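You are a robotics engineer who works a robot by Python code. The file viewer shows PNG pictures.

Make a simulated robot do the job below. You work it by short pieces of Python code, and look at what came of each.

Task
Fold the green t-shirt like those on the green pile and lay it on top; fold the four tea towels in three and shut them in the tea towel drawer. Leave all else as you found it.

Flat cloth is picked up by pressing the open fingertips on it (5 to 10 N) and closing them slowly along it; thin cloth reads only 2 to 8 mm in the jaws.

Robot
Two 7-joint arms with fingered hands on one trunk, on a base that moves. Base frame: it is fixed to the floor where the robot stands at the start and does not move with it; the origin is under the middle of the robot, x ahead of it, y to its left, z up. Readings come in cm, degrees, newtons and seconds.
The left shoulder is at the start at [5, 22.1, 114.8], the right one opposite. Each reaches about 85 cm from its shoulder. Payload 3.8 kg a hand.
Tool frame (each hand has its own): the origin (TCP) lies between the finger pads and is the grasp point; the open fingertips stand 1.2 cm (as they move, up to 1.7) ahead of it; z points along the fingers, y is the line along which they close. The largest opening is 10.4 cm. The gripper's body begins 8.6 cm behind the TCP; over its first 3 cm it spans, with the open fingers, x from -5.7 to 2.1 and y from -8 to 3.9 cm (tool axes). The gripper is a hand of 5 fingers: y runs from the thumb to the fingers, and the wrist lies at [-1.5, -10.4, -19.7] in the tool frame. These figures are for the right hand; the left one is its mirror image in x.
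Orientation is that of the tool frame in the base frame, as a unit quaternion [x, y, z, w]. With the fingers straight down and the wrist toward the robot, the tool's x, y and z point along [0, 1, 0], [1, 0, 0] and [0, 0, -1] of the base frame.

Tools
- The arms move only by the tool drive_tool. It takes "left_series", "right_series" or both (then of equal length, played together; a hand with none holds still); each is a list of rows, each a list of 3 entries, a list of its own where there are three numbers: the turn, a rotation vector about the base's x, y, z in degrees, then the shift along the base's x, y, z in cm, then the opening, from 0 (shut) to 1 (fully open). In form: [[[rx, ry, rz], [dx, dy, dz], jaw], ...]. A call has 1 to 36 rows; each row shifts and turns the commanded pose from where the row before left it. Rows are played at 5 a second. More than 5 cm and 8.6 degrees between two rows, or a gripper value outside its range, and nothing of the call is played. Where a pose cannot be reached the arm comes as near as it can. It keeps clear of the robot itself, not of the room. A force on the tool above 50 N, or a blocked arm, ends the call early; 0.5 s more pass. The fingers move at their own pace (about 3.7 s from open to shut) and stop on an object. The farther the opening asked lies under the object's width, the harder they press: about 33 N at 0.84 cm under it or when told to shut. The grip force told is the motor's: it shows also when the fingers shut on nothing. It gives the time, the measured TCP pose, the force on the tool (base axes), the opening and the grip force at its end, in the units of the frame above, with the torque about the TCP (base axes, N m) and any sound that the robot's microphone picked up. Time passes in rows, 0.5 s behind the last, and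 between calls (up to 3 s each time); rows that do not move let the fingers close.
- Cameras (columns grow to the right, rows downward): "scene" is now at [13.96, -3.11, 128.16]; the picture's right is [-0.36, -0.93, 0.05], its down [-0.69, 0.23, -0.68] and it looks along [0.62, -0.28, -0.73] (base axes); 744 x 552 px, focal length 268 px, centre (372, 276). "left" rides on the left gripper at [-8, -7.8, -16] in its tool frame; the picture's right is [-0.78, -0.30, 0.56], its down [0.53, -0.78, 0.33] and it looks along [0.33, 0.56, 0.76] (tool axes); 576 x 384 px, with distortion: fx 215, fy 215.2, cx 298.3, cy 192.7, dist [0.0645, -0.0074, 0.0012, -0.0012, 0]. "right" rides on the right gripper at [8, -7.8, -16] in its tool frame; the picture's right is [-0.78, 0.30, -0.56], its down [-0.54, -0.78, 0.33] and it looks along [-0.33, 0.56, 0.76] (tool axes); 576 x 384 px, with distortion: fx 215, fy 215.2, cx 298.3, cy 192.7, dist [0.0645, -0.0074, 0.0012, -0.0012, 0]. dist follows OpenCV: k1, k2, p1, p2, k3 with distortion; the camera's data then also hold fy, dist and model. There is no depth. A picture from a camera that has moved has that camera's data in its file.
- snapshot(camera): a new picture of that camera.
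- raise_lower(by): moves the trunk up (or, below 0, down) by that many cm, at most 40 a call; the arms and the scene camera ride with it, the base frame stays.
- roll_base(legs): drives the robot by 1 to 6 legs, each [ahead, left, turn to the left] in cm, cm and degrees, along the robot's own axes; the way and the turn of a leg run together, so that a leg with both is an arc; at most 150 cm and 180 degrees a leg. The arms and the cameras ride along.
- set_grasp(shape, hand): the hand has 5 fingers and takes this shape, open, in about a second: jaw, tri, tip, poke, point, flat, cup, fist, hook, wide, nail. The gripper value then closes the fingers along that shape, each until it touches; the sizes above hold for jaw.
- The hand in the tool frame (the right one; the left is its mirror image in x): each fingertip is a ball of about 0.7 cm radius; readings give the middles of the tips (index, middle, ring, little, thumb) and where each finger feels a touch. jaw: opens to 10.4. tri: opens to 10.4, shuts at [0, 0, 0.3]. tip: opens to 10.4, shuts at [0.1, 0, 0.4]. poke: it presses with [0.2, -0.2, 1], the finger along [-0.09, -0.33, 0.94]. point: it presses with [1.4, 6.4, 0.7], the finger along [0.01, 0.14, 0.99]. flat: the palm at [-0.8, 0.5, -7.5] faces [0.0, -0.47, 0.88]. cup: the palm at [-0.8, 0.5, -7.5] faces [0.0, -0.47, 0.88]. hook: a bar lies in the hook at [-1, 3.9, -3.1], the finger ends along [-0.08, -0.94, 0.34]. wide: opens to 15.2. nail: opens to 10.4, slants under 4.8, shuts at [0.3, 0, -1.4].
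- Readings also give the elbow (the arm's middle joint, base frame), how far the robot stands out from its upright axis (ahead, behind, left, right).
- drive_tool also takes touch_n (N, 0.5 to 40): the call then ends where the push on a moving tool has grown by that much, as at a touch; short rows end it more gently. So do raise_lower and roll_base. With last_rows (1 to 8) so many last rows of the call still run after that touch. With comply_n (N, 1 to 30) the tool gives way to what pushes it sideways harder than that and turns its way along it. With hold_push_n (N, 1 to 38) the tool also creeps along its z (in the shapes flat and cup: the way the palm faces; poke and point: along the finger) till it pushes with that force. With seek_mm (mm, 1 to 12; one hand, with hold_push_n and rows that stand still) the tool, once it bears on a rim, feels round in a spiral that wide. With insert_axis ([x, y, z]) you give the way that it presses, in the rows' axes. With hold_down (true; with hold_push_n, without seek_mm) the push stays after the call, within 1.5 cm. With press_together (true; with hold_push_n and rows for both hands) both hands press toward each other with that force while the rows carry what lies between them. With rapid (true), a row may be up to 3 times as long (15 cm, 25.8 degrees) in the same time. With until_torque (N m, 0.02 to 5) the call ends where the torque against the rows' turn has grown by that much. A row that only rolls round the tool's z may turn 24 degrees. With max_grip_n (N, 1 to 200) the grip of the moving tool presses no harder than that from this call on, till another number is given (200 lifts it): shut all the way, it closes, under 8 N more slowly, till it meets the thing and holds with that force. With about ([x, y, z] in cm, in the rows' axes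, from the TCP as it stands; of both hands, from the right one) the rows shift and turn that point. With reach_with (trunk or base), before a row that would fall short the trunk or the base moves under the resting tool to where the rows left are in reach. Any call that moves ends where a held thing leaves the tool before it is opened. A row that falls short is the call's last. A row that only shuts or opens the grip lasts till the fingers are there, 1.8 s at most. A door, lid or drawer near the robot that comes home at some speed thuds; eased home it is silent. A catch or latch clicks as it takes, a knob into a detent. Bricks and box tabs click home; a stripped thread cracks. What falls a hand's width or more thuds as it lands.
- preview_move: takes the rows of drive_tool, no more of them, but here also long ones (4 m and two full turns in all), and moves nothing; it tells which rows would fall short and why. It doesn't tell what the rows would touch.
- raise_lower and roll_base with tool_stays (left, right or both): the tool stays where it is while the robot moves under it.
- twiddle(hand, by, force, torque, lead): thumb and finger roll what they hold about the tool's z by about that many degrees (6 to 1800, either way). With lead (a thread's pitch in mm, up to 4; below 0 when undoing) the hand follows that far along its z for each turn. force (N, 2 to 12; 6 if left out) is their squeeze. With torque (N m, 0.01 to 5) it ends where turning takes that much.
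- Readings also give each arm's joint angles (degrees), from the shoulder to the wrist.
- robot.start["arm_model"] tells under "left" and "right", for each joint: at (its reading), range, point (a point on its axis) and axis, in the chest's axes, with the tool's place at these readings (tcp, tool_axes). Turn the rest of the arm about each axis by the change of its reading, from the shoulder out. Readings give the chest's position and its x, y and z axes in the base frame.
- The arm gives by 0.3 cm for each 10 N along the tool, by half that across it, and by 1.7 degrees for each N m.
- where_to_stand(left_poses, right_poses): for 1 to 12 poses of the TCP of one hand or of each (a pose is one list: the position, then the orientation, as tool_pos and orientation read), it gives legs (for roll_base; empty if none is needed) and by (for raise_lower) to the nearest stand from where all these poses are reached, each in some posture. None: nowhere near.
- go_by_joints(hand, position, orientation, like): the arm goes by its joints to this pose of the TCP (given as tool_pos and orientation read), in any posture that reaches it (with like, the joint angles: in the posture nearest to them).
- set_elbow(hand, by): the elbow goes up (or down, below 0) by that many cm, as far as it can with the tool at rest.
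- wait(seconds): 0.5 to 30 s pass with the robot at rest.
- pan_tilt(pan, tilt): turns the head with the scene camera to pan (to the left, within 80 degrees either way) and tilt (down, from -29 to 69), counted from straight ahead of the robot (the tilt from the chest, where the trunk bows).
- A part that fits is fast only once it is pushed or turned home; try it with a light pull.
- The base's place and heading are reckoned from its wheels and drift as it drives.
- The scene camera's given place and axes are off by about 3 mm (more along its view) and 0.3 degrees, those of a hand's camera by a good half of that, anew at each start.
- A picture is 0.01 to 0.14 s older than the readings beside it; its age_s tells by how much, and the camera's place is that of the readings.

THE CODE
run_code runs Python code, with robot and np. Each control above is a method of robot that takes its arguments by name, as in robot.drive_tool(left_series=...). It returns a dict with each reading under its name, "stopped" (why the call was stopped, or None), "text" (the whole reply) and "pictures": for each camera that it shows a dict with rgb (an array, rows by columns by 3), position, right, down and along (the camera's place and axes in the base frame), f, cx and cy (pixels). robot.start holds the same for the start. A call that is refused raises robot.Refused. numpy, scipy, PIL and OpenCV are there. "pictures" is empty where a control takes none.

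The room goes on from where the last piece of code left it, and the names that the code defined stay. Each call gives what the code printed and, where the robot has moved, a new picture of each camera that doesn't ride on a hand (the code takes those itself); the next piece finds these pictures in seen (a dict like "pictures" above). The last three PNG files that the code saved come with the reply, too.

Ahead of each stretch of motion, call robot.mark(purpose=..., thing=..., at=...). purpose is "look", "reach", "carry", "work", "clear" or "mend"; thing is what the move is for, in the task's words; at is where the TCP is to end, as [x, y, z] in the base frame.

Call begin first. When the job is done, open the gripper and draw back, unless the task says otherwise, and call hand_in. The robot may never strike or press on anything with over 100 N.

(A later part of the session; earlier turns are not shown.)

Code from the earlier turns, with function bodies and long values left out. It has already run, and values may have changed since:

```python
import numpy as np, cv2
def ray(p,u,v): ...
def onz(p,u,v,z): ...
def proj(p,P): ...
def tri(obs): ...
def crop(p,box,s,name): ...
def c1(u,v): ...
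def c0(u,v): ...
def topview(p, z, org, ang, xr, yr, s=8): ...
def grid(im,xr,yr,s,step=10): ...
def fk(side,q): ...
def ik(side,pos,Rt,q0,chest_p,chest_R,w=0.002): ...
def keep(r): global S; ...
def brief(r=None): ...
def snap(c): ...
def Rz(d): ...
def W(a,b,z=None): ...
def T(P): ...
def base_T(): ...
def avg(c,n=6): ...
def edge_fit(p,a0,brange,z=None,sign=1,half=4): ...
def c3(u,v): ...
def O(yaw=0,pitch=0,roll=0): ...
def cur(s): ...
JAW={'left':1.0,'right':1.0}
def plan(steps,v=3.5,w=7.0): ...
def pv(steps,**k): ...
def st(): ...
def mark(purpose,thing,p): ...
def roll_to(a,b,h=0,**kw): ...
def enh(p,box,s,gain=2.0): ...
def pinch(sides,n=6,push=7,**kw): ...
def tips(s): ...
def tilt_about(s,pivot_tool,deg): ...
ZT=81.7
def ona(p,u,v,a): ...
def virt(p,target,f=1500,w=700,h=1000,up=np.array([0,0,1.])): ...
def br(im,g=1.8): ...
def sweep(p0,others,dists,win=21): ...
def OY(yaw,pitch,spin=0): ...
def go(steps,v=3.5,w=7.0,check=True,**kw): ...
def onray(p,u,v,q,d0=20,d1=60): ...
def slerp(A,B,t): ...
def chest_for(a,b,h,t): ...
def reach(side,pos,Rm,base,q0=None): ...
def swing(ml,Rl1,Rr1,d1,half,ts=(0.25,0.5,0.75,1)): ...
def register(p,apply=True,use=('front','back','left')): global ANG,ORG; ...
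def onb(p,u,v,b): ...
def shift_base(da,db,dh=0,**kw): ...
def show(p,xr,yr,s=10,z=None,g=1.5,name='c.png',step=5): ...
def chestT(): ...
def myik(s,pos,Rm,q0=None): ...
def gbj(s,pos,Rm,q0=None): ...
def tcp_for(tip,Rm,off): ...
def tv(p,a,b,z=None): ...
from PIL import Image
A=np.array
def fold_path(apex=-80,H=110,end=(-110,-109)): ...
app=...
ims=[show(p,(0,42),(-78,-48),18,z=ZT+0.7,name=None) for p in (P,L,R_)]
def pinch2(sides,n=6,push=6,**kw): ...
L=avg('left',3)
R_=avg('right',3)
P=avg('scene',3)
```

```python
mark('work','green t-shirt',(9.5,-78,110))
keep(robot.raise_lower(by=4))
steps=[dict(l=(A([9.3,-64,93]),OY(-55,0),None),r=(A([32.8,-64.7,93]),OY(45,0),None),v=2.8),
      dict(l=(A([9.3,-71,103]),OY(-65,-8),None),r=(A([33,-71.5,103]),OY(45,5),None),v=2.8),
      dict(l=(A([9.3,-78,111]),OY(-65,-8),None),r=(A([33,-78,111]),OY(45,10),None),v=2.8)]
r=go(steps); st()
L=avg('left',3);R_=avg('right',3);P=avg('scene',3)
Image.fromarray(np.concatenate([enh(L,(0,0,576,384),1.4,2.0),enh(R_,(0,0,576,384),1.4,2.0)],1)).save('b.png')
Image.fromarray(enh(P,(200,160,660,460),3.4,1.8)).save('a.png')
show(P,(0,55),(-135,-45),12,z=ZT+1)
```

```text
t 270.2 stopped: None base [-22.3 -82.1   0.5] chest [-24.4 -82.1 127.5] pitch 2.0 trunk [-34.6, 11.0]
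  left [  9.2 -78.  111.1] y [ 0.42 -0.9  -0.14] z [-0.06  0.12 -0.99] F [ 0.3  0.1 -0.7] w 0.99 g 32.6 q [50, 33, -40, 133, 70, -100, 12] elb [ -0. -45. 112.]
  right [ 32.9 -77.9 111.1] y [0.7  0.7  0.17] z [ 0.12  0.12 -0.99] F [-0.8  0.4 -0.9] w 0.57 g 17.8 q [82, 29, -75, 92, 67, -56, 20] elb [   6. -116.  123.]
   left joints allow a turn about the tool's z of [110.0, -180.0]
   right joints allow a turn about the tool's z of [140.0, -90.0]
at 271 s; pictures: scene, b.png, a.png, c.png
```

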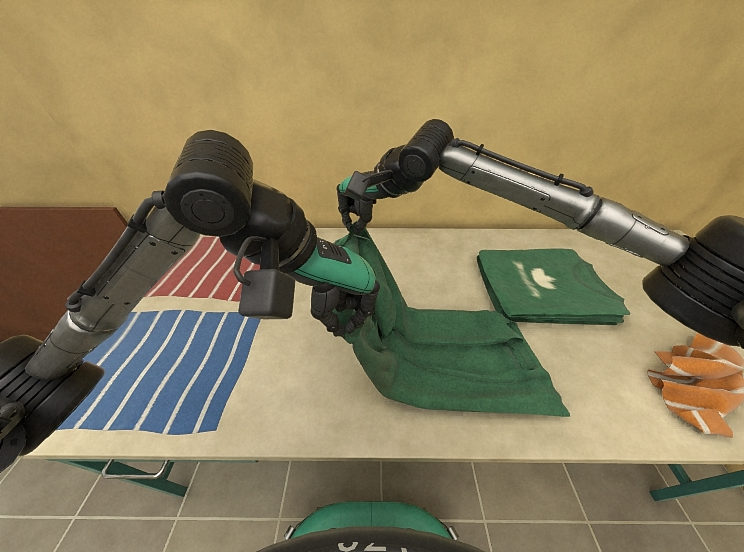

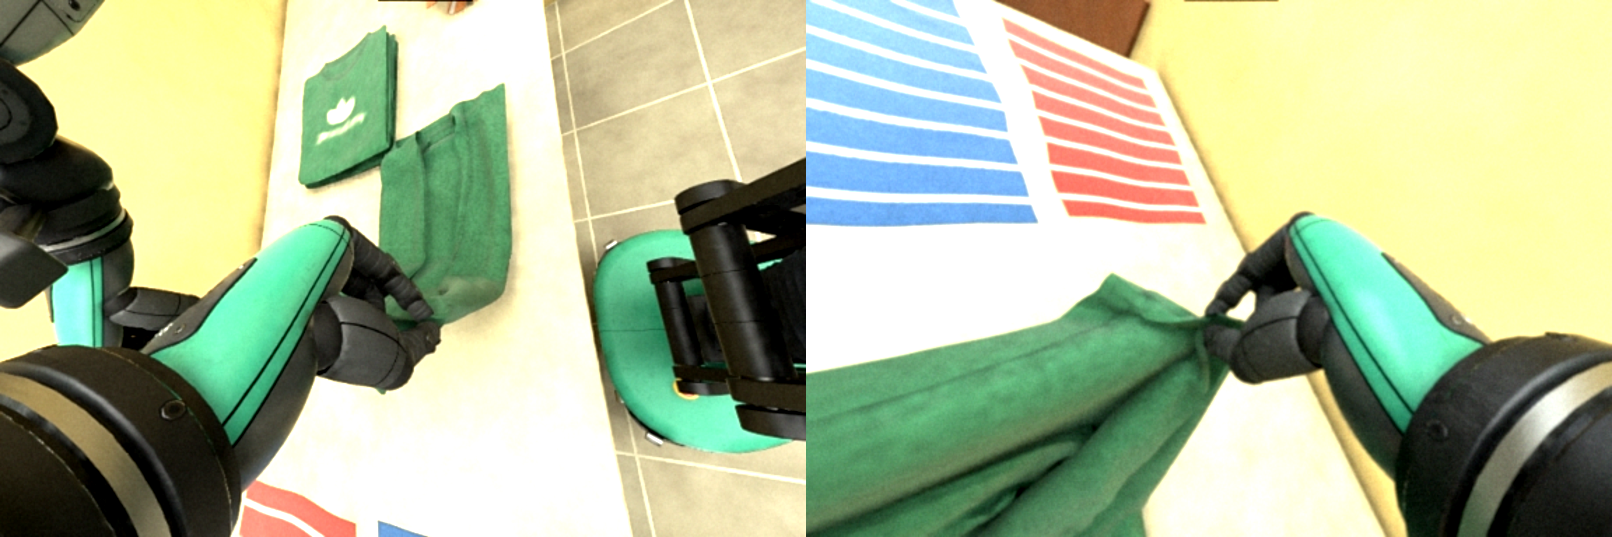

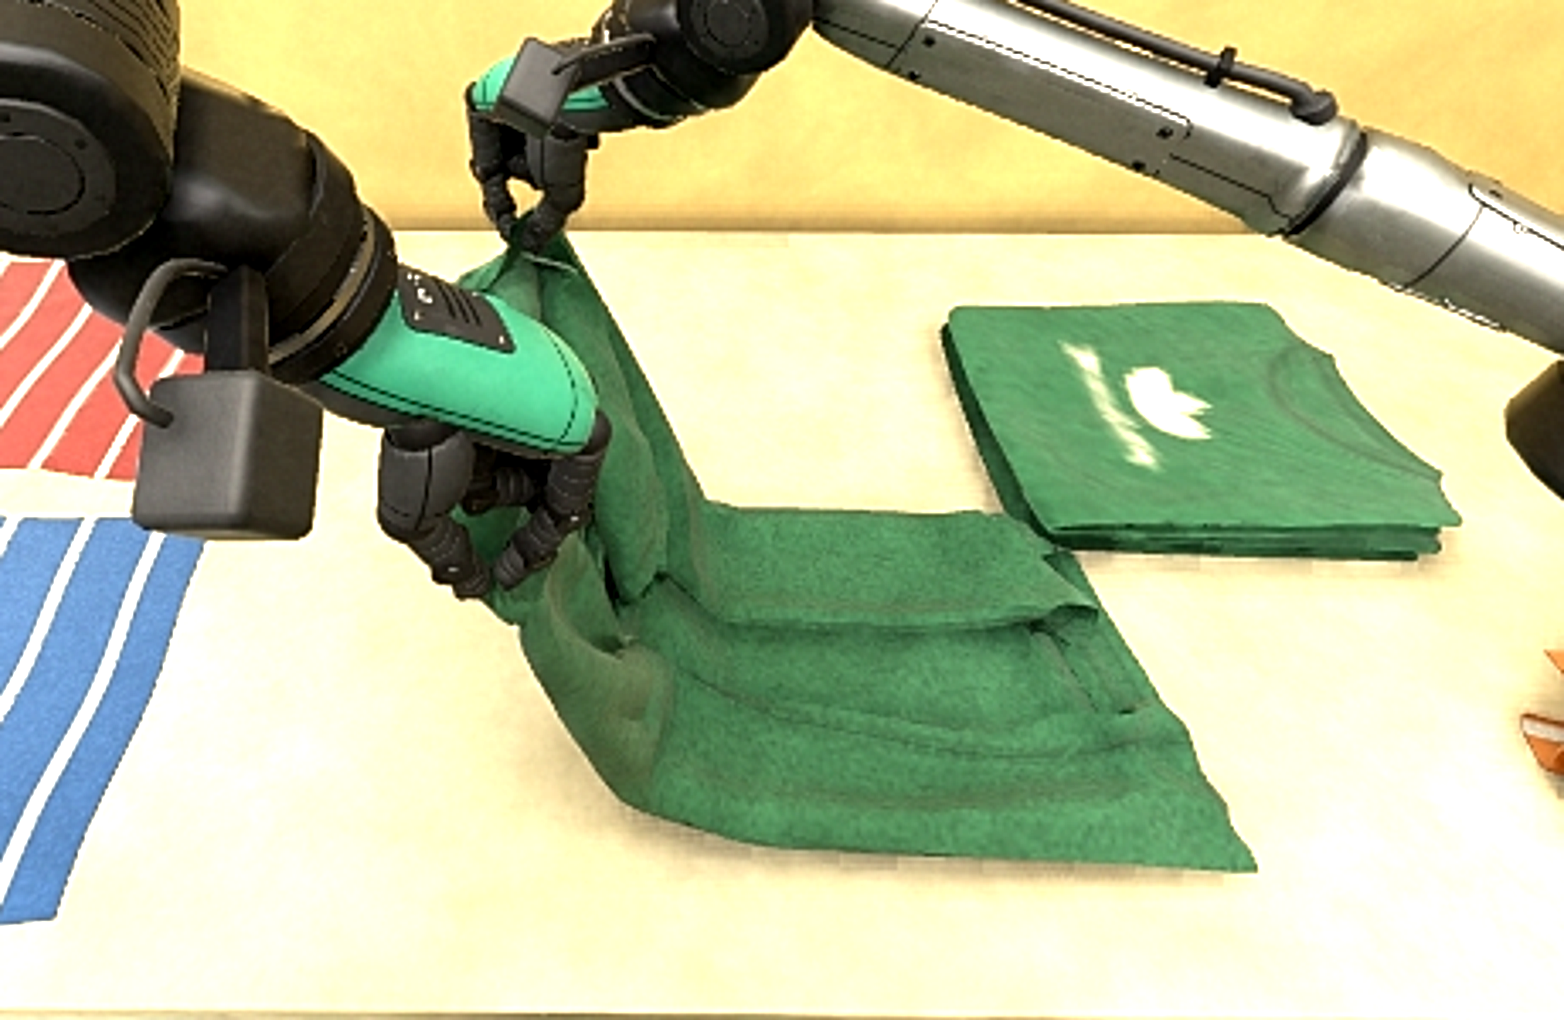

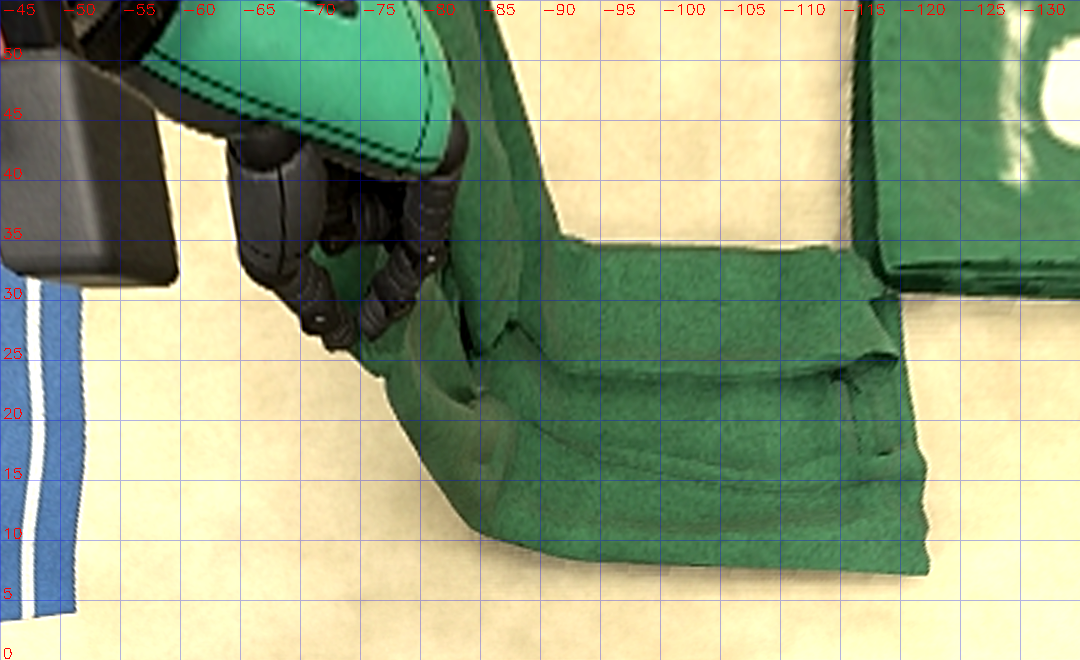

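```python
mark('work','green t-shirt',(9.5,-70,112))
steps=[dict(l=(A([9.6,-70,112]),OY(-72,-8),None),r=(A([33.2,-70,112]),OY(45,10),None),v=2.2)]
r=go(steps); st()
L=avg('left',3);R_=avg('right',3);P=avg('scene',3)
Image.fromarray(enh(P,(200,160,660,460),3.4,1.8)).save('a.png')
ims=[show(p,(0,42),(-125,-70),14,z=ZT+0.7,name=None) for p in (P,L)]
Image.fromarray(np.concatenate(ims,1)).save('c.png')
```

```text
t 272.2 stopped: None base [-22.3 -82.1   0.5] chest [-24.4 -82.2 127.5] pitch 1.9 trunk [-34.6, 11.0]
  left [  9.6 -70.  112. ] y [ 0.31 -0.94 -0.14] z [-0.04  0.14 -0.99] F [ 0.5 -0.2 -0.8] w 0.99 g 33.1 q [44, 46, -27, 134, 84, -99, -5] elb [ -5. -40. 113.]
  right [ 33.2 -70.1 112. ] y [0.7  0.7  0.17] z [ 0.12  0.12 -0.99] F [-1.3  0.5 -0.6] w 0.57 g 17.7 q [84, 16, -77, 82, 64, -56, 24] elb [   9. -109.  124.]
   left joints allow a turn about the tool's z of [110.0, -30.0]
   right joints allow a turn about the tool's z of [110.0, -70.0]
at 273 s; pictures: scene, a.png, c.png
```

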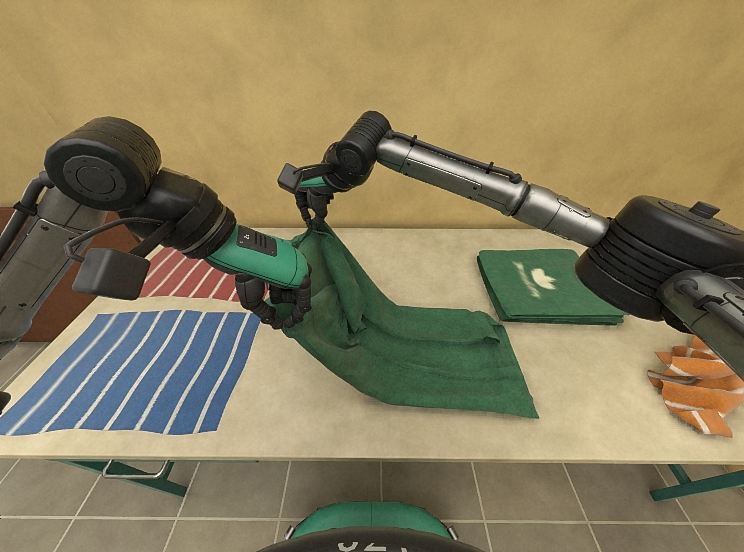

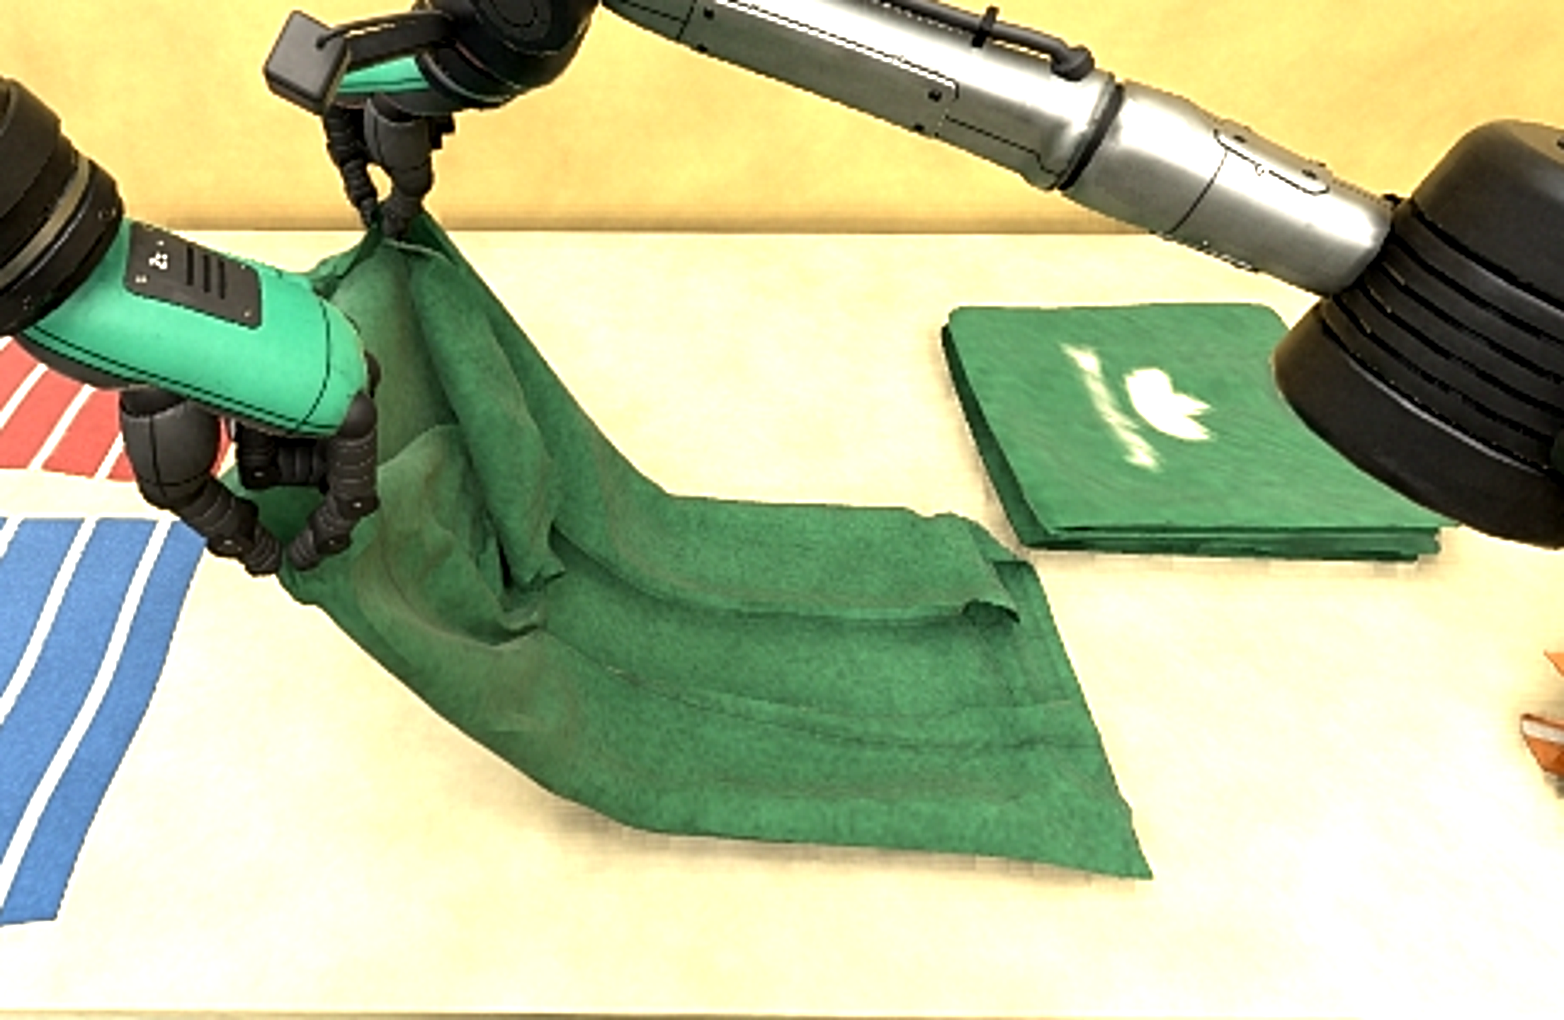

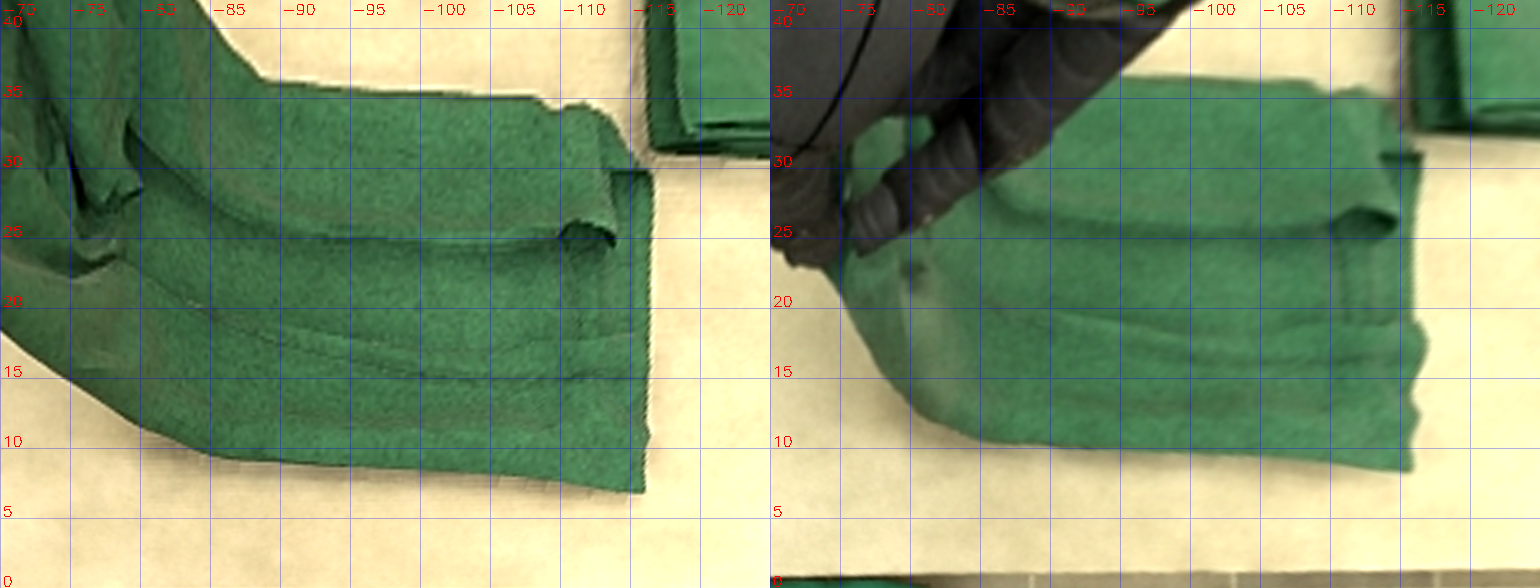

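```python
mark('work','green t-shirt',(9,-109,88))
steps=[dict(l=(A([9.3,-67,112]),OY(-74,-8),None),r=(A([33,-67,112]),OY(45,10),None),v=2.0),
 dict(l=(A([9.3,-81,113]),OY(-65,-8),None),r=(A([33,-81,113]),OY(45,10),None),v=3.0),
 dict(l=(A([9.2,-96,104]),OY(-62,-4),None),r=(A([32.9,-96,104]),OY(45,13),None),v=3.0),
 dict(l=(A([9.0,-105,94.5]),OY(-62,-4),None),r=(A([32.7,-105,94.5]),OY(45,15),None),v=2.6),
 dict(l=(A([9.0,-109,89]),OY(-62,-4),None),r=(A([32.7,-109,89]),OY(45,18),None),v=2.0)]
r=go(steps); st()
L=avg('left',3);R_=avg('right',3);P=avg('scene',3)
Image.fromarray(np.concatenate([enh(L,(0,0,576,384),1.4,2.0),enh(R_,(0,0,576,384),1.4,2.0)],1)).save('b.png')
Image.fromarray(enh(P,(280,200,660,460),4,1.8)).save('a.png')
ims=[show(p,(0,42),(-122,-72),12,z=ZT+0.7,name=None) for p in (P,L,R_)]
Image.fromarray(np.concatenate(ims,1)).save('c.png')
```

```text
t 278.0 stopped: None base [-22.3 -82.1   0.5] chest [-24.4 -82.2 127.6] pitch 1.9 trunk [-34.6, 11.0]
  left [   9.  -109.    89.1] y [ 0.47 -0.88 -0.07] z [-0.03  0.06 -1.  ] F [ 0.3  0.4 -0.6] w 0.99 g 33.3 q [58, -10, -90, 79, 39, -60, 31] elb [  3. -68. 112.]
  right [  32.8 -109.    89. ] y [0.67 0.67 0.31] z [ 0.22  0.21 -0.95] F [-1.1  0.7  0.1] w 0.57 g 17.6 q [43, 60, -60, 80, 118, -30, -62] elb [  -8. -128.  116.]
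   left joints allow a turn about the tool's z of [60.0, -40.0]
   right joints allow a turn about the tool's z of [10.0, -100.0]
at 278 s; pictures: scene, b.png, a.png, c.png
```

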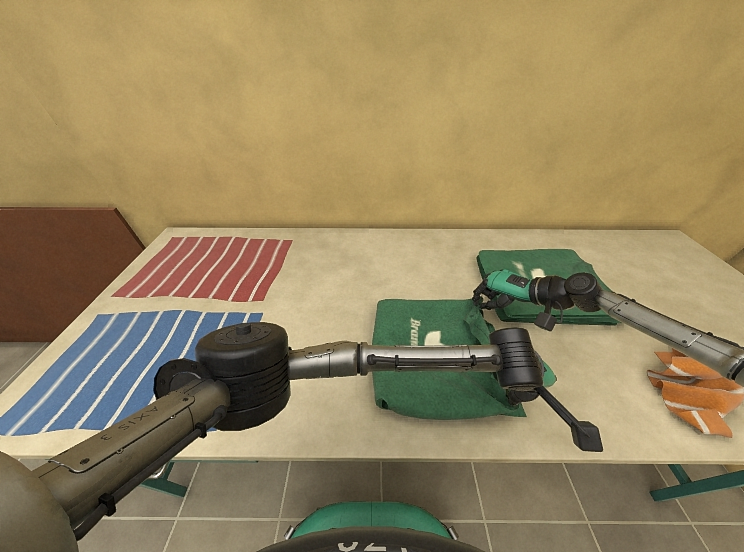

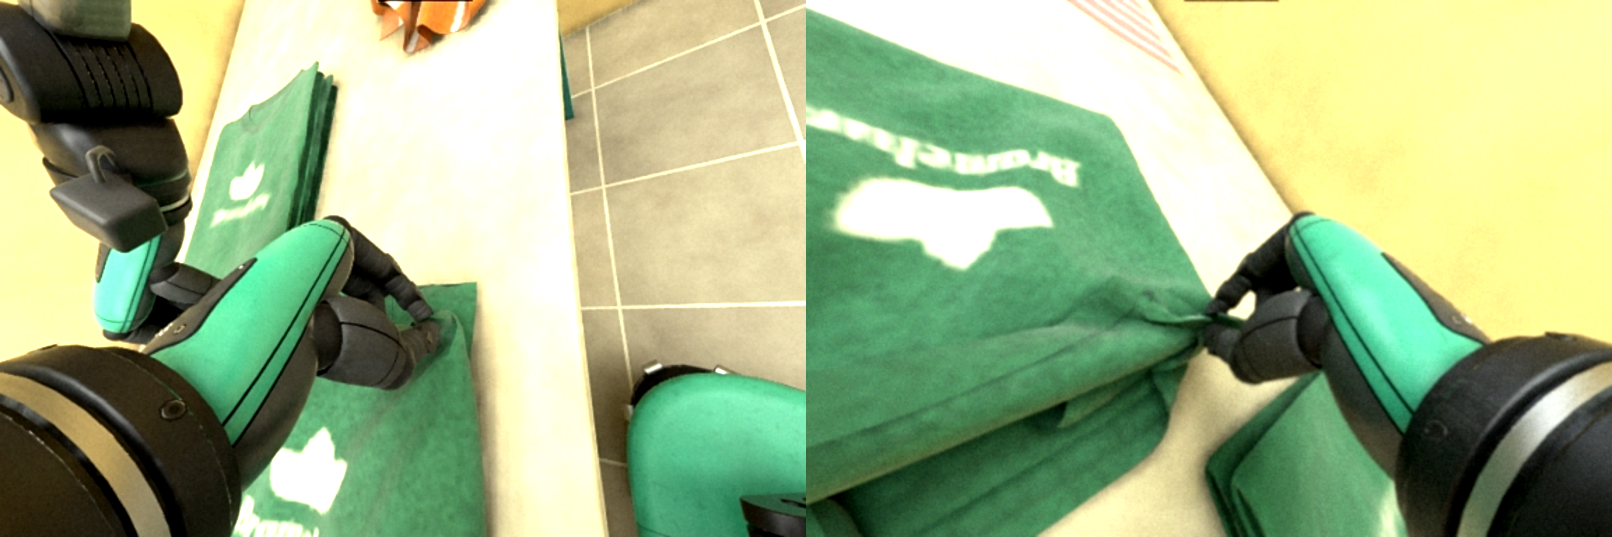

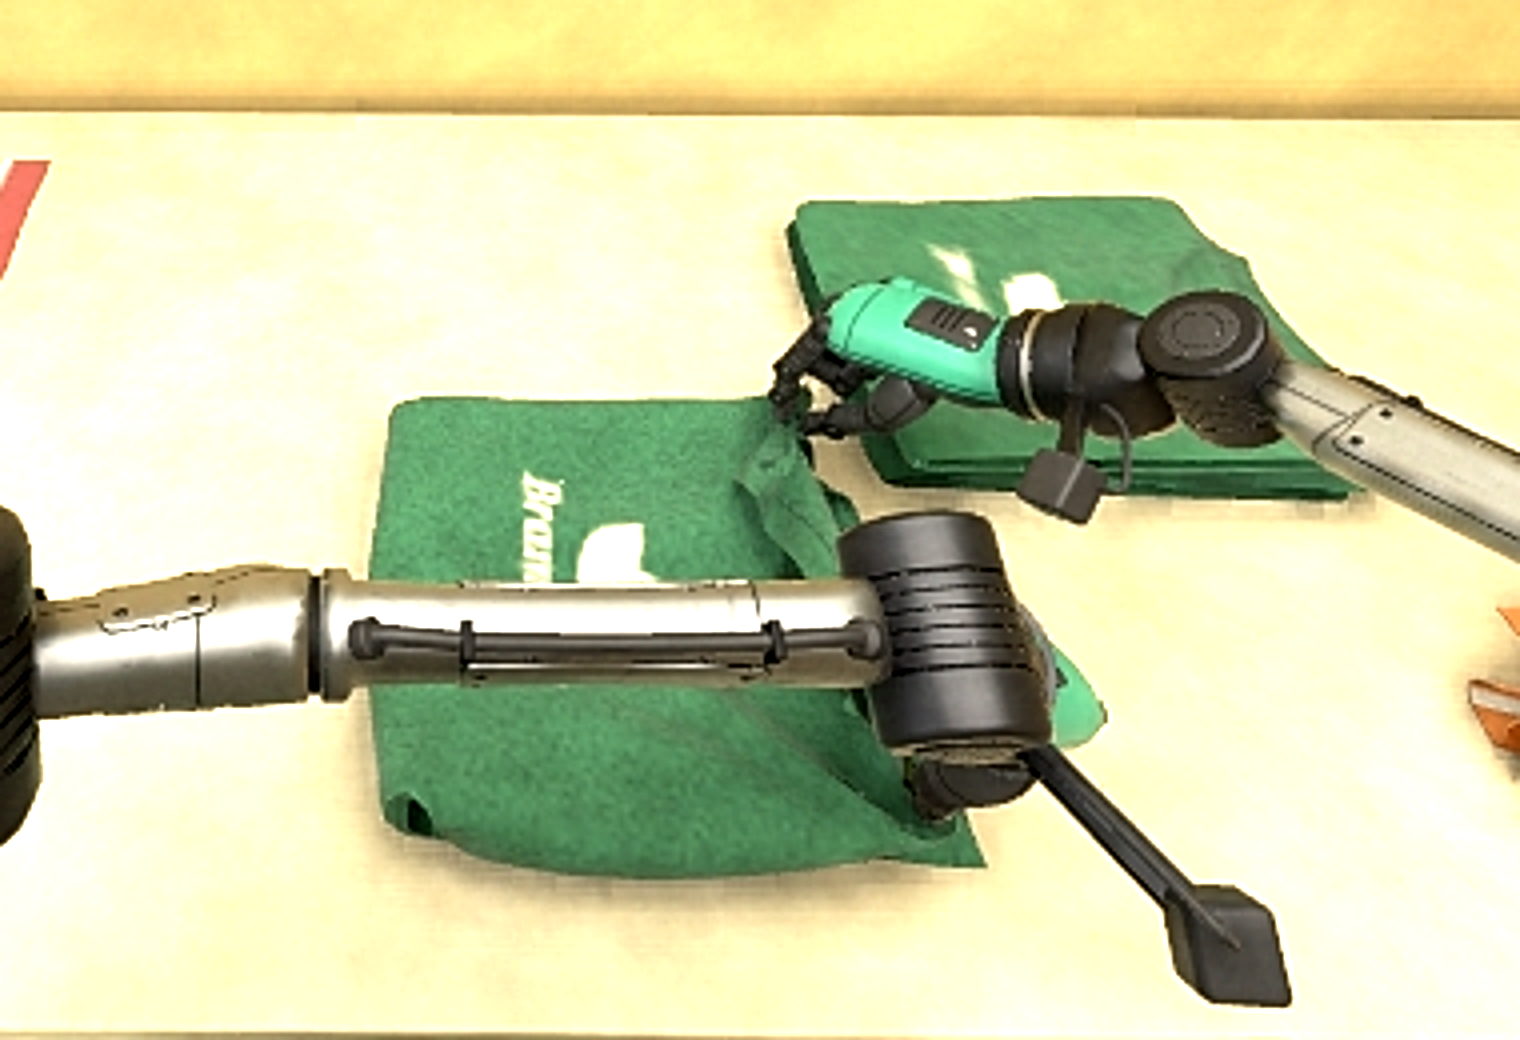

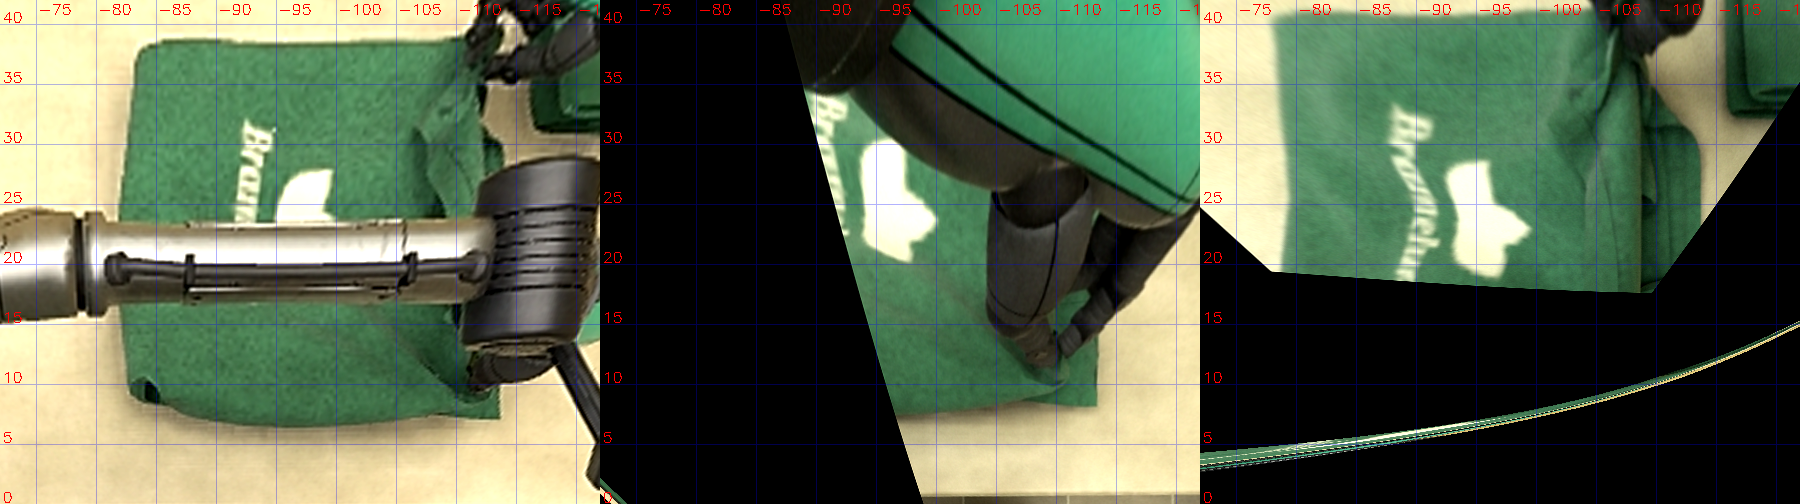

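```python
R_=avg('right',8);P=avg('scene',8);L=avg('left',6)
Image.fromarray(enh(R_,(0,150,340,384),4.5,2.6)).save('b.png')
Image.fromarray(enh(P,(440,280,540,360),12,2.4)).save('a.png')
```

```text
at 278 s; pictures: b.png, a.png
```

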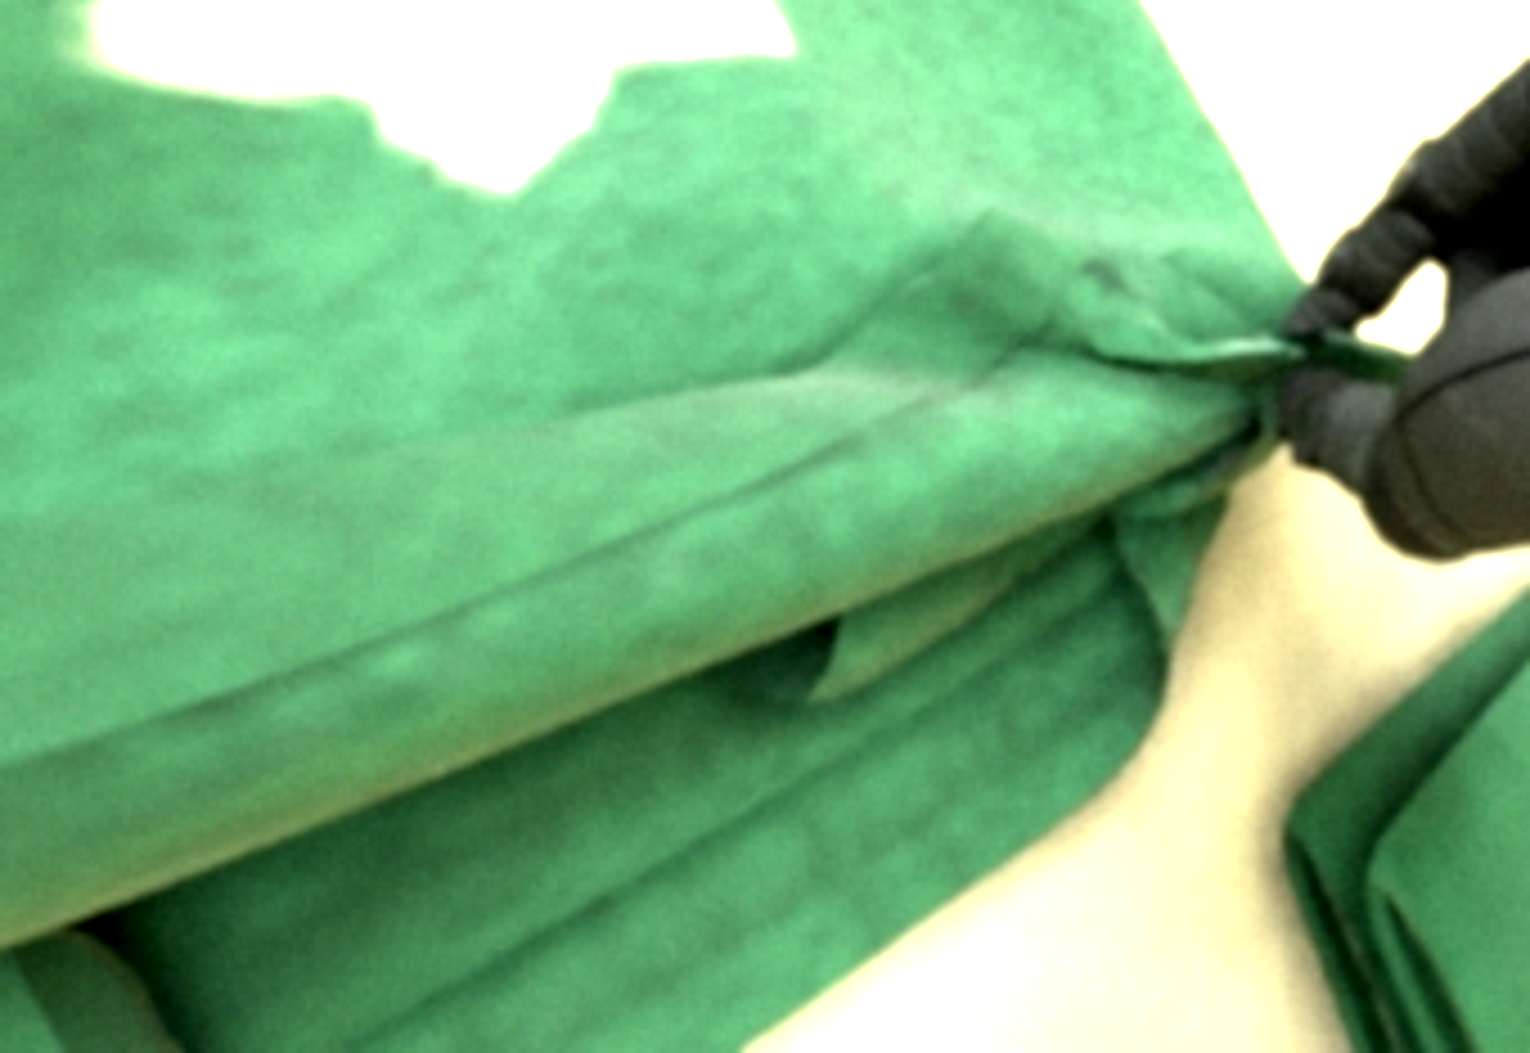

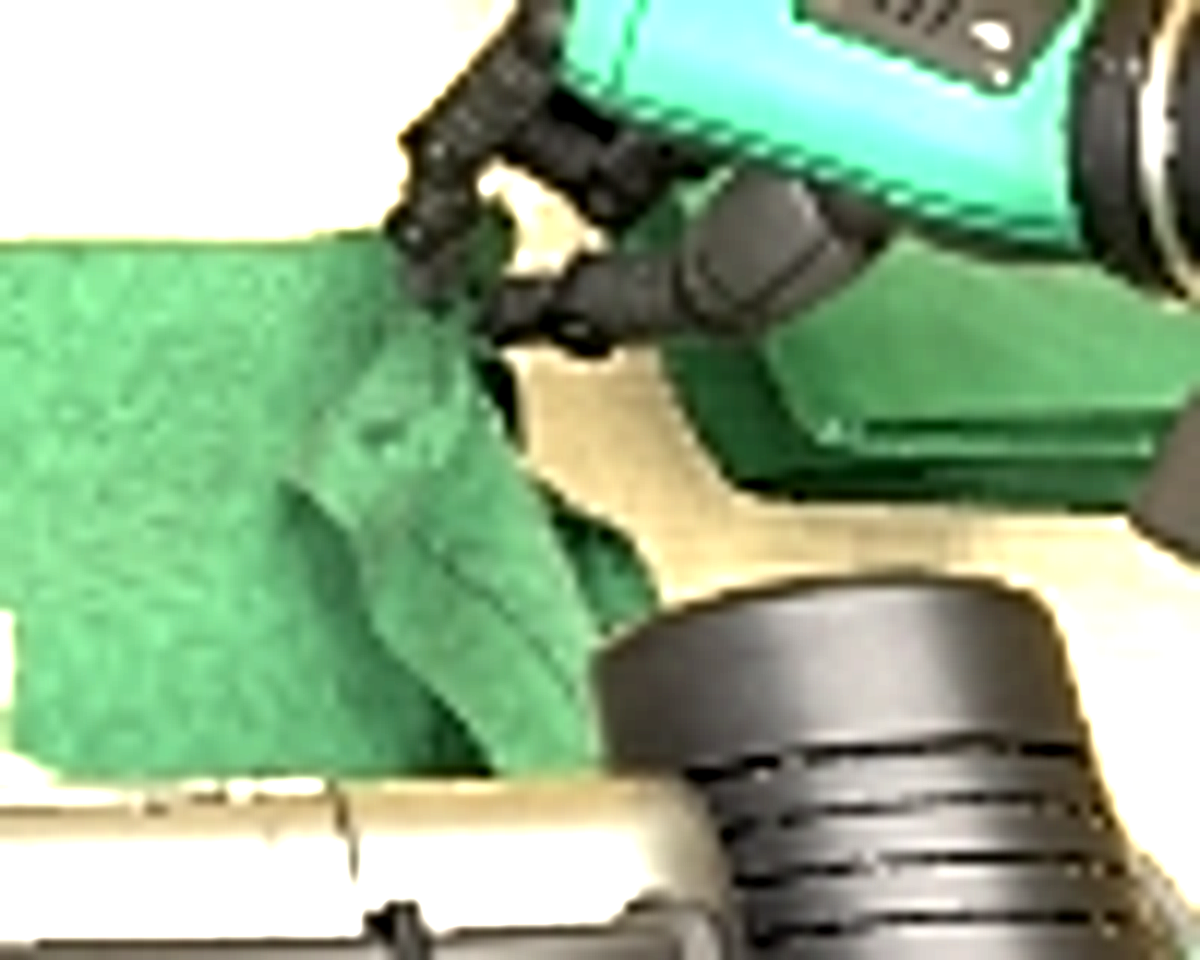

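```python
mark('work','green t-shirt',(9,-110.5,87.5))
steps=[dict(l=(A([9.2,-110.3,87.5]),OY(-116,-6),None),r=(A([32.5,-110.3,87.8]),OY(112,14),None))]
t=pv(steps)
if 'every row' in t:
    r=go(steps); st()
    L=avg('left',3);R_=avg('right',3);P=avg('scene',3)
    Image.fromarray(np.concatenate([enh(L,(0,0,576,384),1.4,2.0),enh(R_,(0,0,576,384),1.4,2.0)],1)).save('b.png')
    Image.fromarray(enh(P,(280,200,660,460),4,1.8)).save('a.png')
```

```text
10 rows: right hand would fall short: row 8, 9, 10 (row 8: the arm is stretched; short by 0.2 cm and 6.0 degrees; the last pose is in reach with the trunk moved by -20.0 cm; with reach_with the robot looks for a place from which the rows are in reach)
left fingertips at the last pose, as now bent (base frame): [[63.6, -122.2, 87.1], [64.7, -122.2, 93.2], [66.1, -123.0, 93.9], [67.2, -123.6, 94.4], [64.3, -121.0, 87.4]]
right fingertips at the last pose, as now bent (base frame): [[86.9, -122.9, 87.7], [88.7, -125.0, 93.4], [90.4, -124.9, 94.1], [91.5, -124.8, 94.5], [87.8, -124.2, 87.5]]
at 278 s; pictures: scene
```

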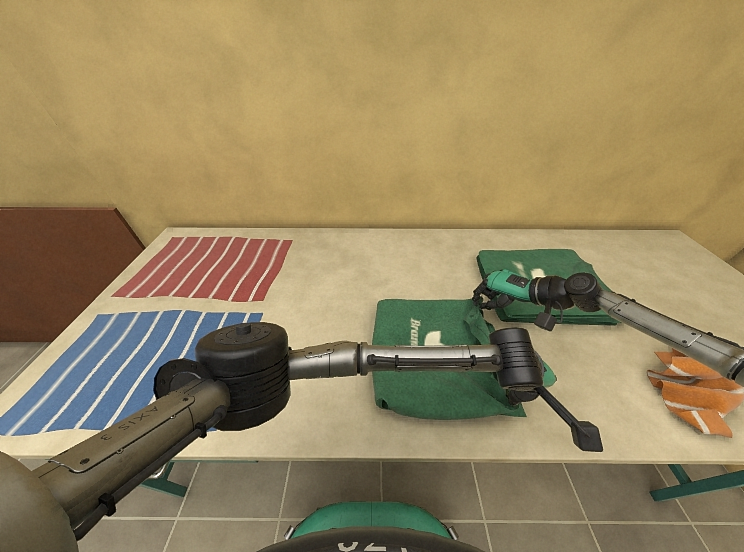

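```python
steps=[dict(l=(A([9.2,-110.3,87.5]),OY(-116,-6),None),r=(A([32.5,-110.3,87.8]),O(112,20,12),None))]
t=pv(steps)
if 'every row' in t:
    r=go(steps); st()
    L=avg('left',3);R_=avg('right',3);P=avg('scene',3)
    Image.fromarray(np.concatenate([enh(L,(0,0,576,384),1.4,2.0),enh(R_,(0,0,576,384),1.4,2.0)],1)).save('b.png')
    Image.fromarray(enh(P,(280,200,660,460),4,1.8)).save('a.png')
```

```text
11 rows: every row is in reach
left fingertips at the last pose, as now bent (base frame): [[63.6, -122.2, 87.2], [64.7, -122.2, 93.3], [66.1, -123.0, 94.0], [67.2, -123.6, 94.5], [64.3, -121.0, 87.4]]
right fingertips at the last pose, as now bent (base frame): [[87.0, -123.0, 87.5], [86.1, -124.7, 93.5], [87.4, -124.5, 94.9], [88.3, -124.4, 95.7], [87.9, -124.3, 87.7]]
t 281.2 stopped: None base [-22.3 -82.1   0.5] chest [-24.4 -82.2 127.5] pitch 1.9 trunk [-34.6, 11.0]
  left [   9.3 -110.3   87.4] y [-0.43 -0.9  -0.1 ] z [ 0.04  0.09 -1.  ] F [-0.2  0.2 -0.5] w 0.98 g 32.6 q [61, -22, -87, 49, 83, -61, -52] elb [  2. -73. 114.]
  right [  32.5 -110.2   87.8] y [-0.42  0.91  0.05] z [ 0.33  0.21 -0.92] F [-0.4  0.2 -0.3] w 0.57 g 17.9 q [56, 41, -58, 47, 113, -79, -131] elb [  -0. -121.  115.]
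   left joints allow a turn about the tool's z of [0.0, -80.0]
   right joints allow a turn about the tool's z of [80.0, -60.0]
at 282 s; pictures: scene, b.png, a.png
```

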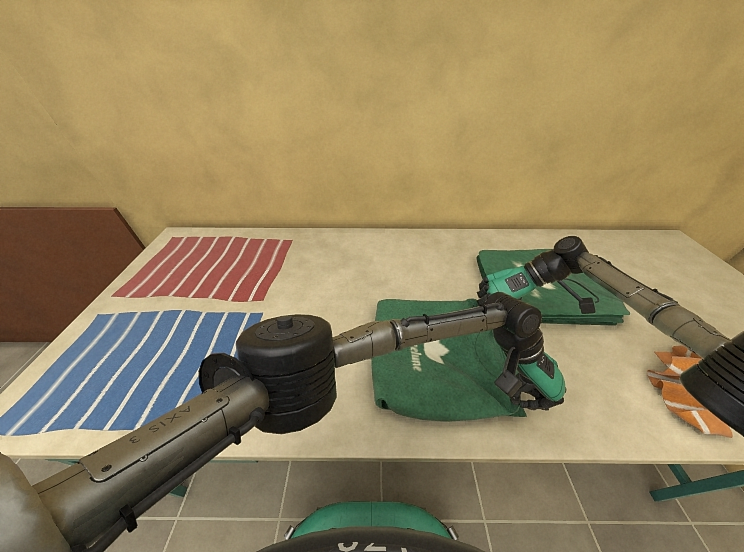

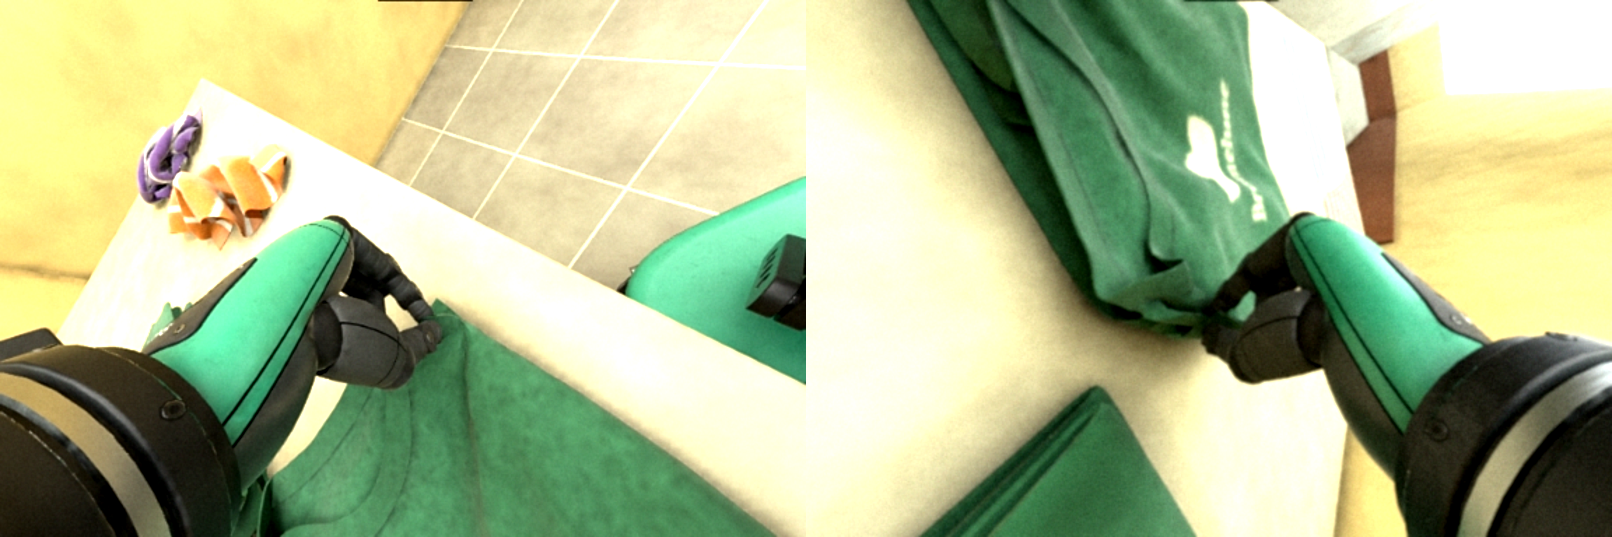

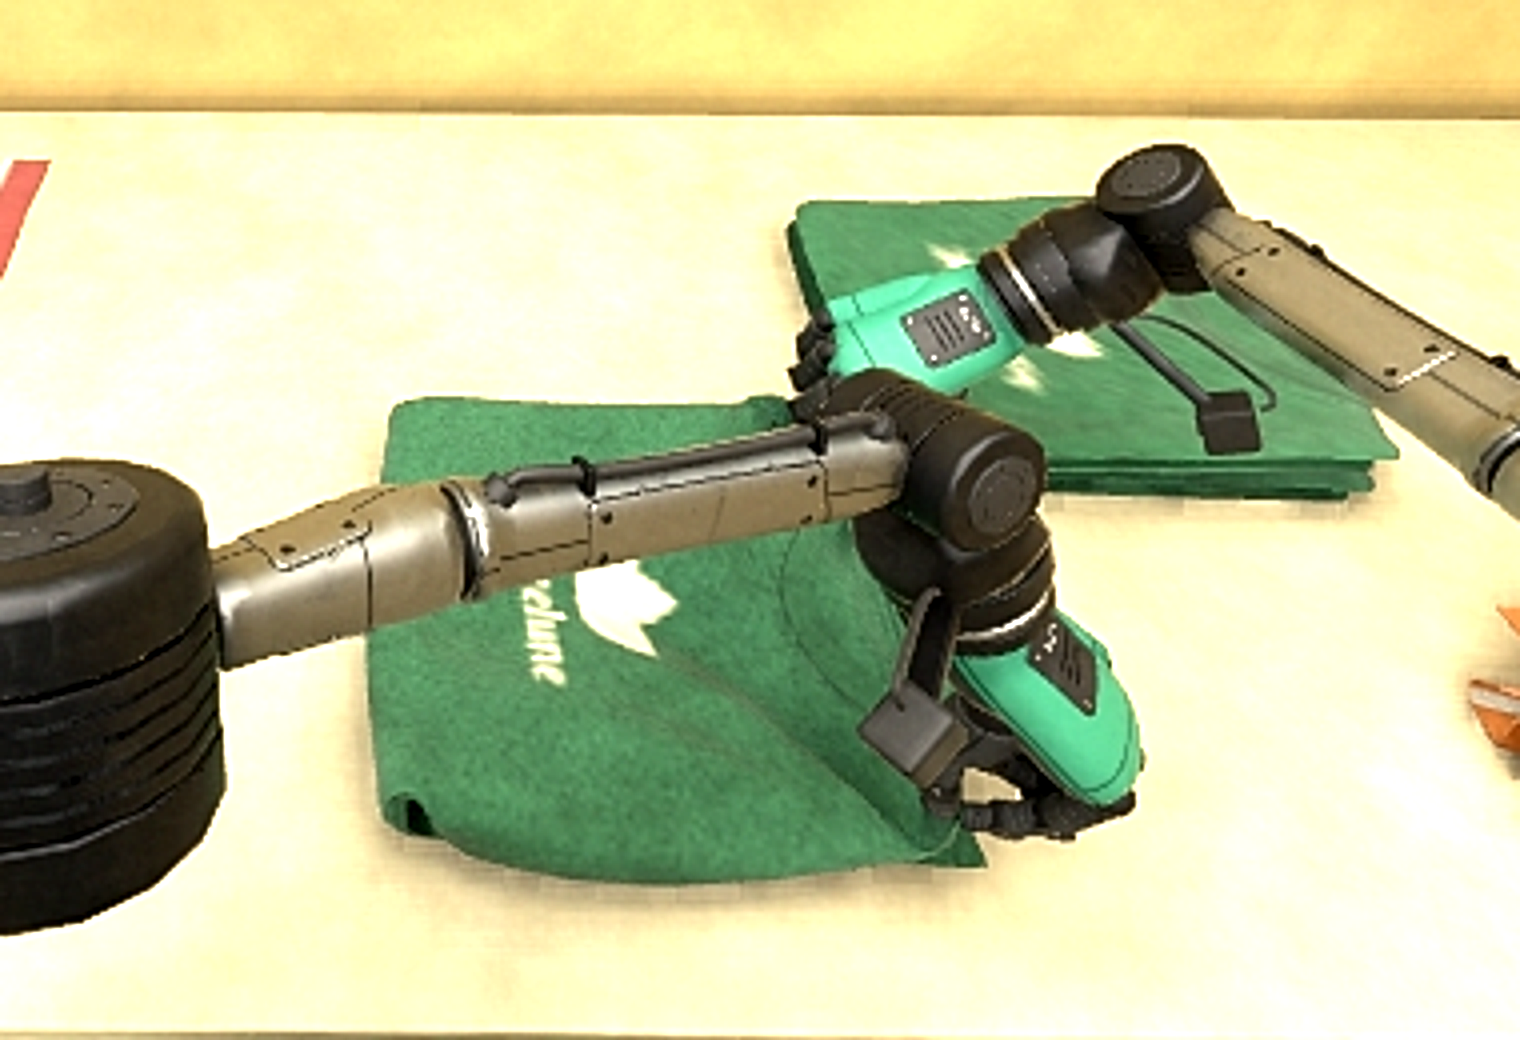

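```python
mark('work','green t-shirt',(9.2,-111,85.3))
r=go([dict(l=(A([9.2,-111,85.3]),OY(-110,-6),None),r=(A([32.7,-110.8,86.0]),O(110,20,8),None),v=1.2)])
mark('clear','green t-shirt',(12,-108,98))
r=go([dict(l=(None,None,0.27),r=(None,None,0.27),n=3),dict(l=(None,None,0.27),r=(None,None,0.27),n=1),
      dict(l=(A([9.2,-111.2,89.5]),OY(-105,-4),0.3),r=(A([32.7,-111,90.5]),O(105,20,8),0.3),v=2),
      dict(l=(A([12,-100,99]),OY(-70,5),0.5),r=(A([28,-120,99]),OY(60,15),0.5),v=3.5)]); st()
L=avg('left',3);R_=avg('right',3);P=avg('scene',3)
Image.fromarray(np.concatenate([enh(L,(0,0,576,384),1.4,2.0),enh(R_,(0,0,576,384),1.4,2.0)],1)).save('b.png')
Image.fromarray(enh(P,(280,200,660,460),4,1.8)).save('a.png')
ims=[show(p,(0,42),(-122,-72),12,z=ZT+1.5,name=None) for p in (P,L,R_)]
Image.fromarray(np.concatenate(ims,1)).save('c.png')
```

```text
Traceback (most recent call last):
  File "code103", line 2, in <module>
    r=go([dict(l=(A([9.2,-111,85.3]),OY(-110,-6),None),r=(A([32.7,-110.8,86.0]),O(110,20,8),None),v=1.2)])
  File "code33", line 10, in go
    if 'every row is in reach' not in t: raise RuntimeError(t[:700])
                                         ^^^^^^^^^^^^^^^^^^^^^^^^^^^
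RuntimeError: left hand would fall short: row 1, 2 (row 1: the arm would meet the robot's body; short by 1.0 cm and 3.0 degrees; the last pose is in reach with the trunk moved by -5.0 cm; with reach_with the robot looks for a place from which the rows are in reach)
left fingertips at the last pose, as now bent (base frame): [[63.6, -122.9, 85.0], [64.6, -122.8, 91.1], [66.2, -123.5, 91.8], [67.3, -124.0, 92.3], [64.1, -121.6, 85.3]]
right fingertips at the last pose, as now bent (base frame): [[87.2, -123.4, 85.7], [86.3, -124.9, 91.7], [87.6, -124.7, 93.1], [88.5, -124.6, 93.9], [87.9, -124.9, 85.9]]
at 282 s; pictures: scene
```

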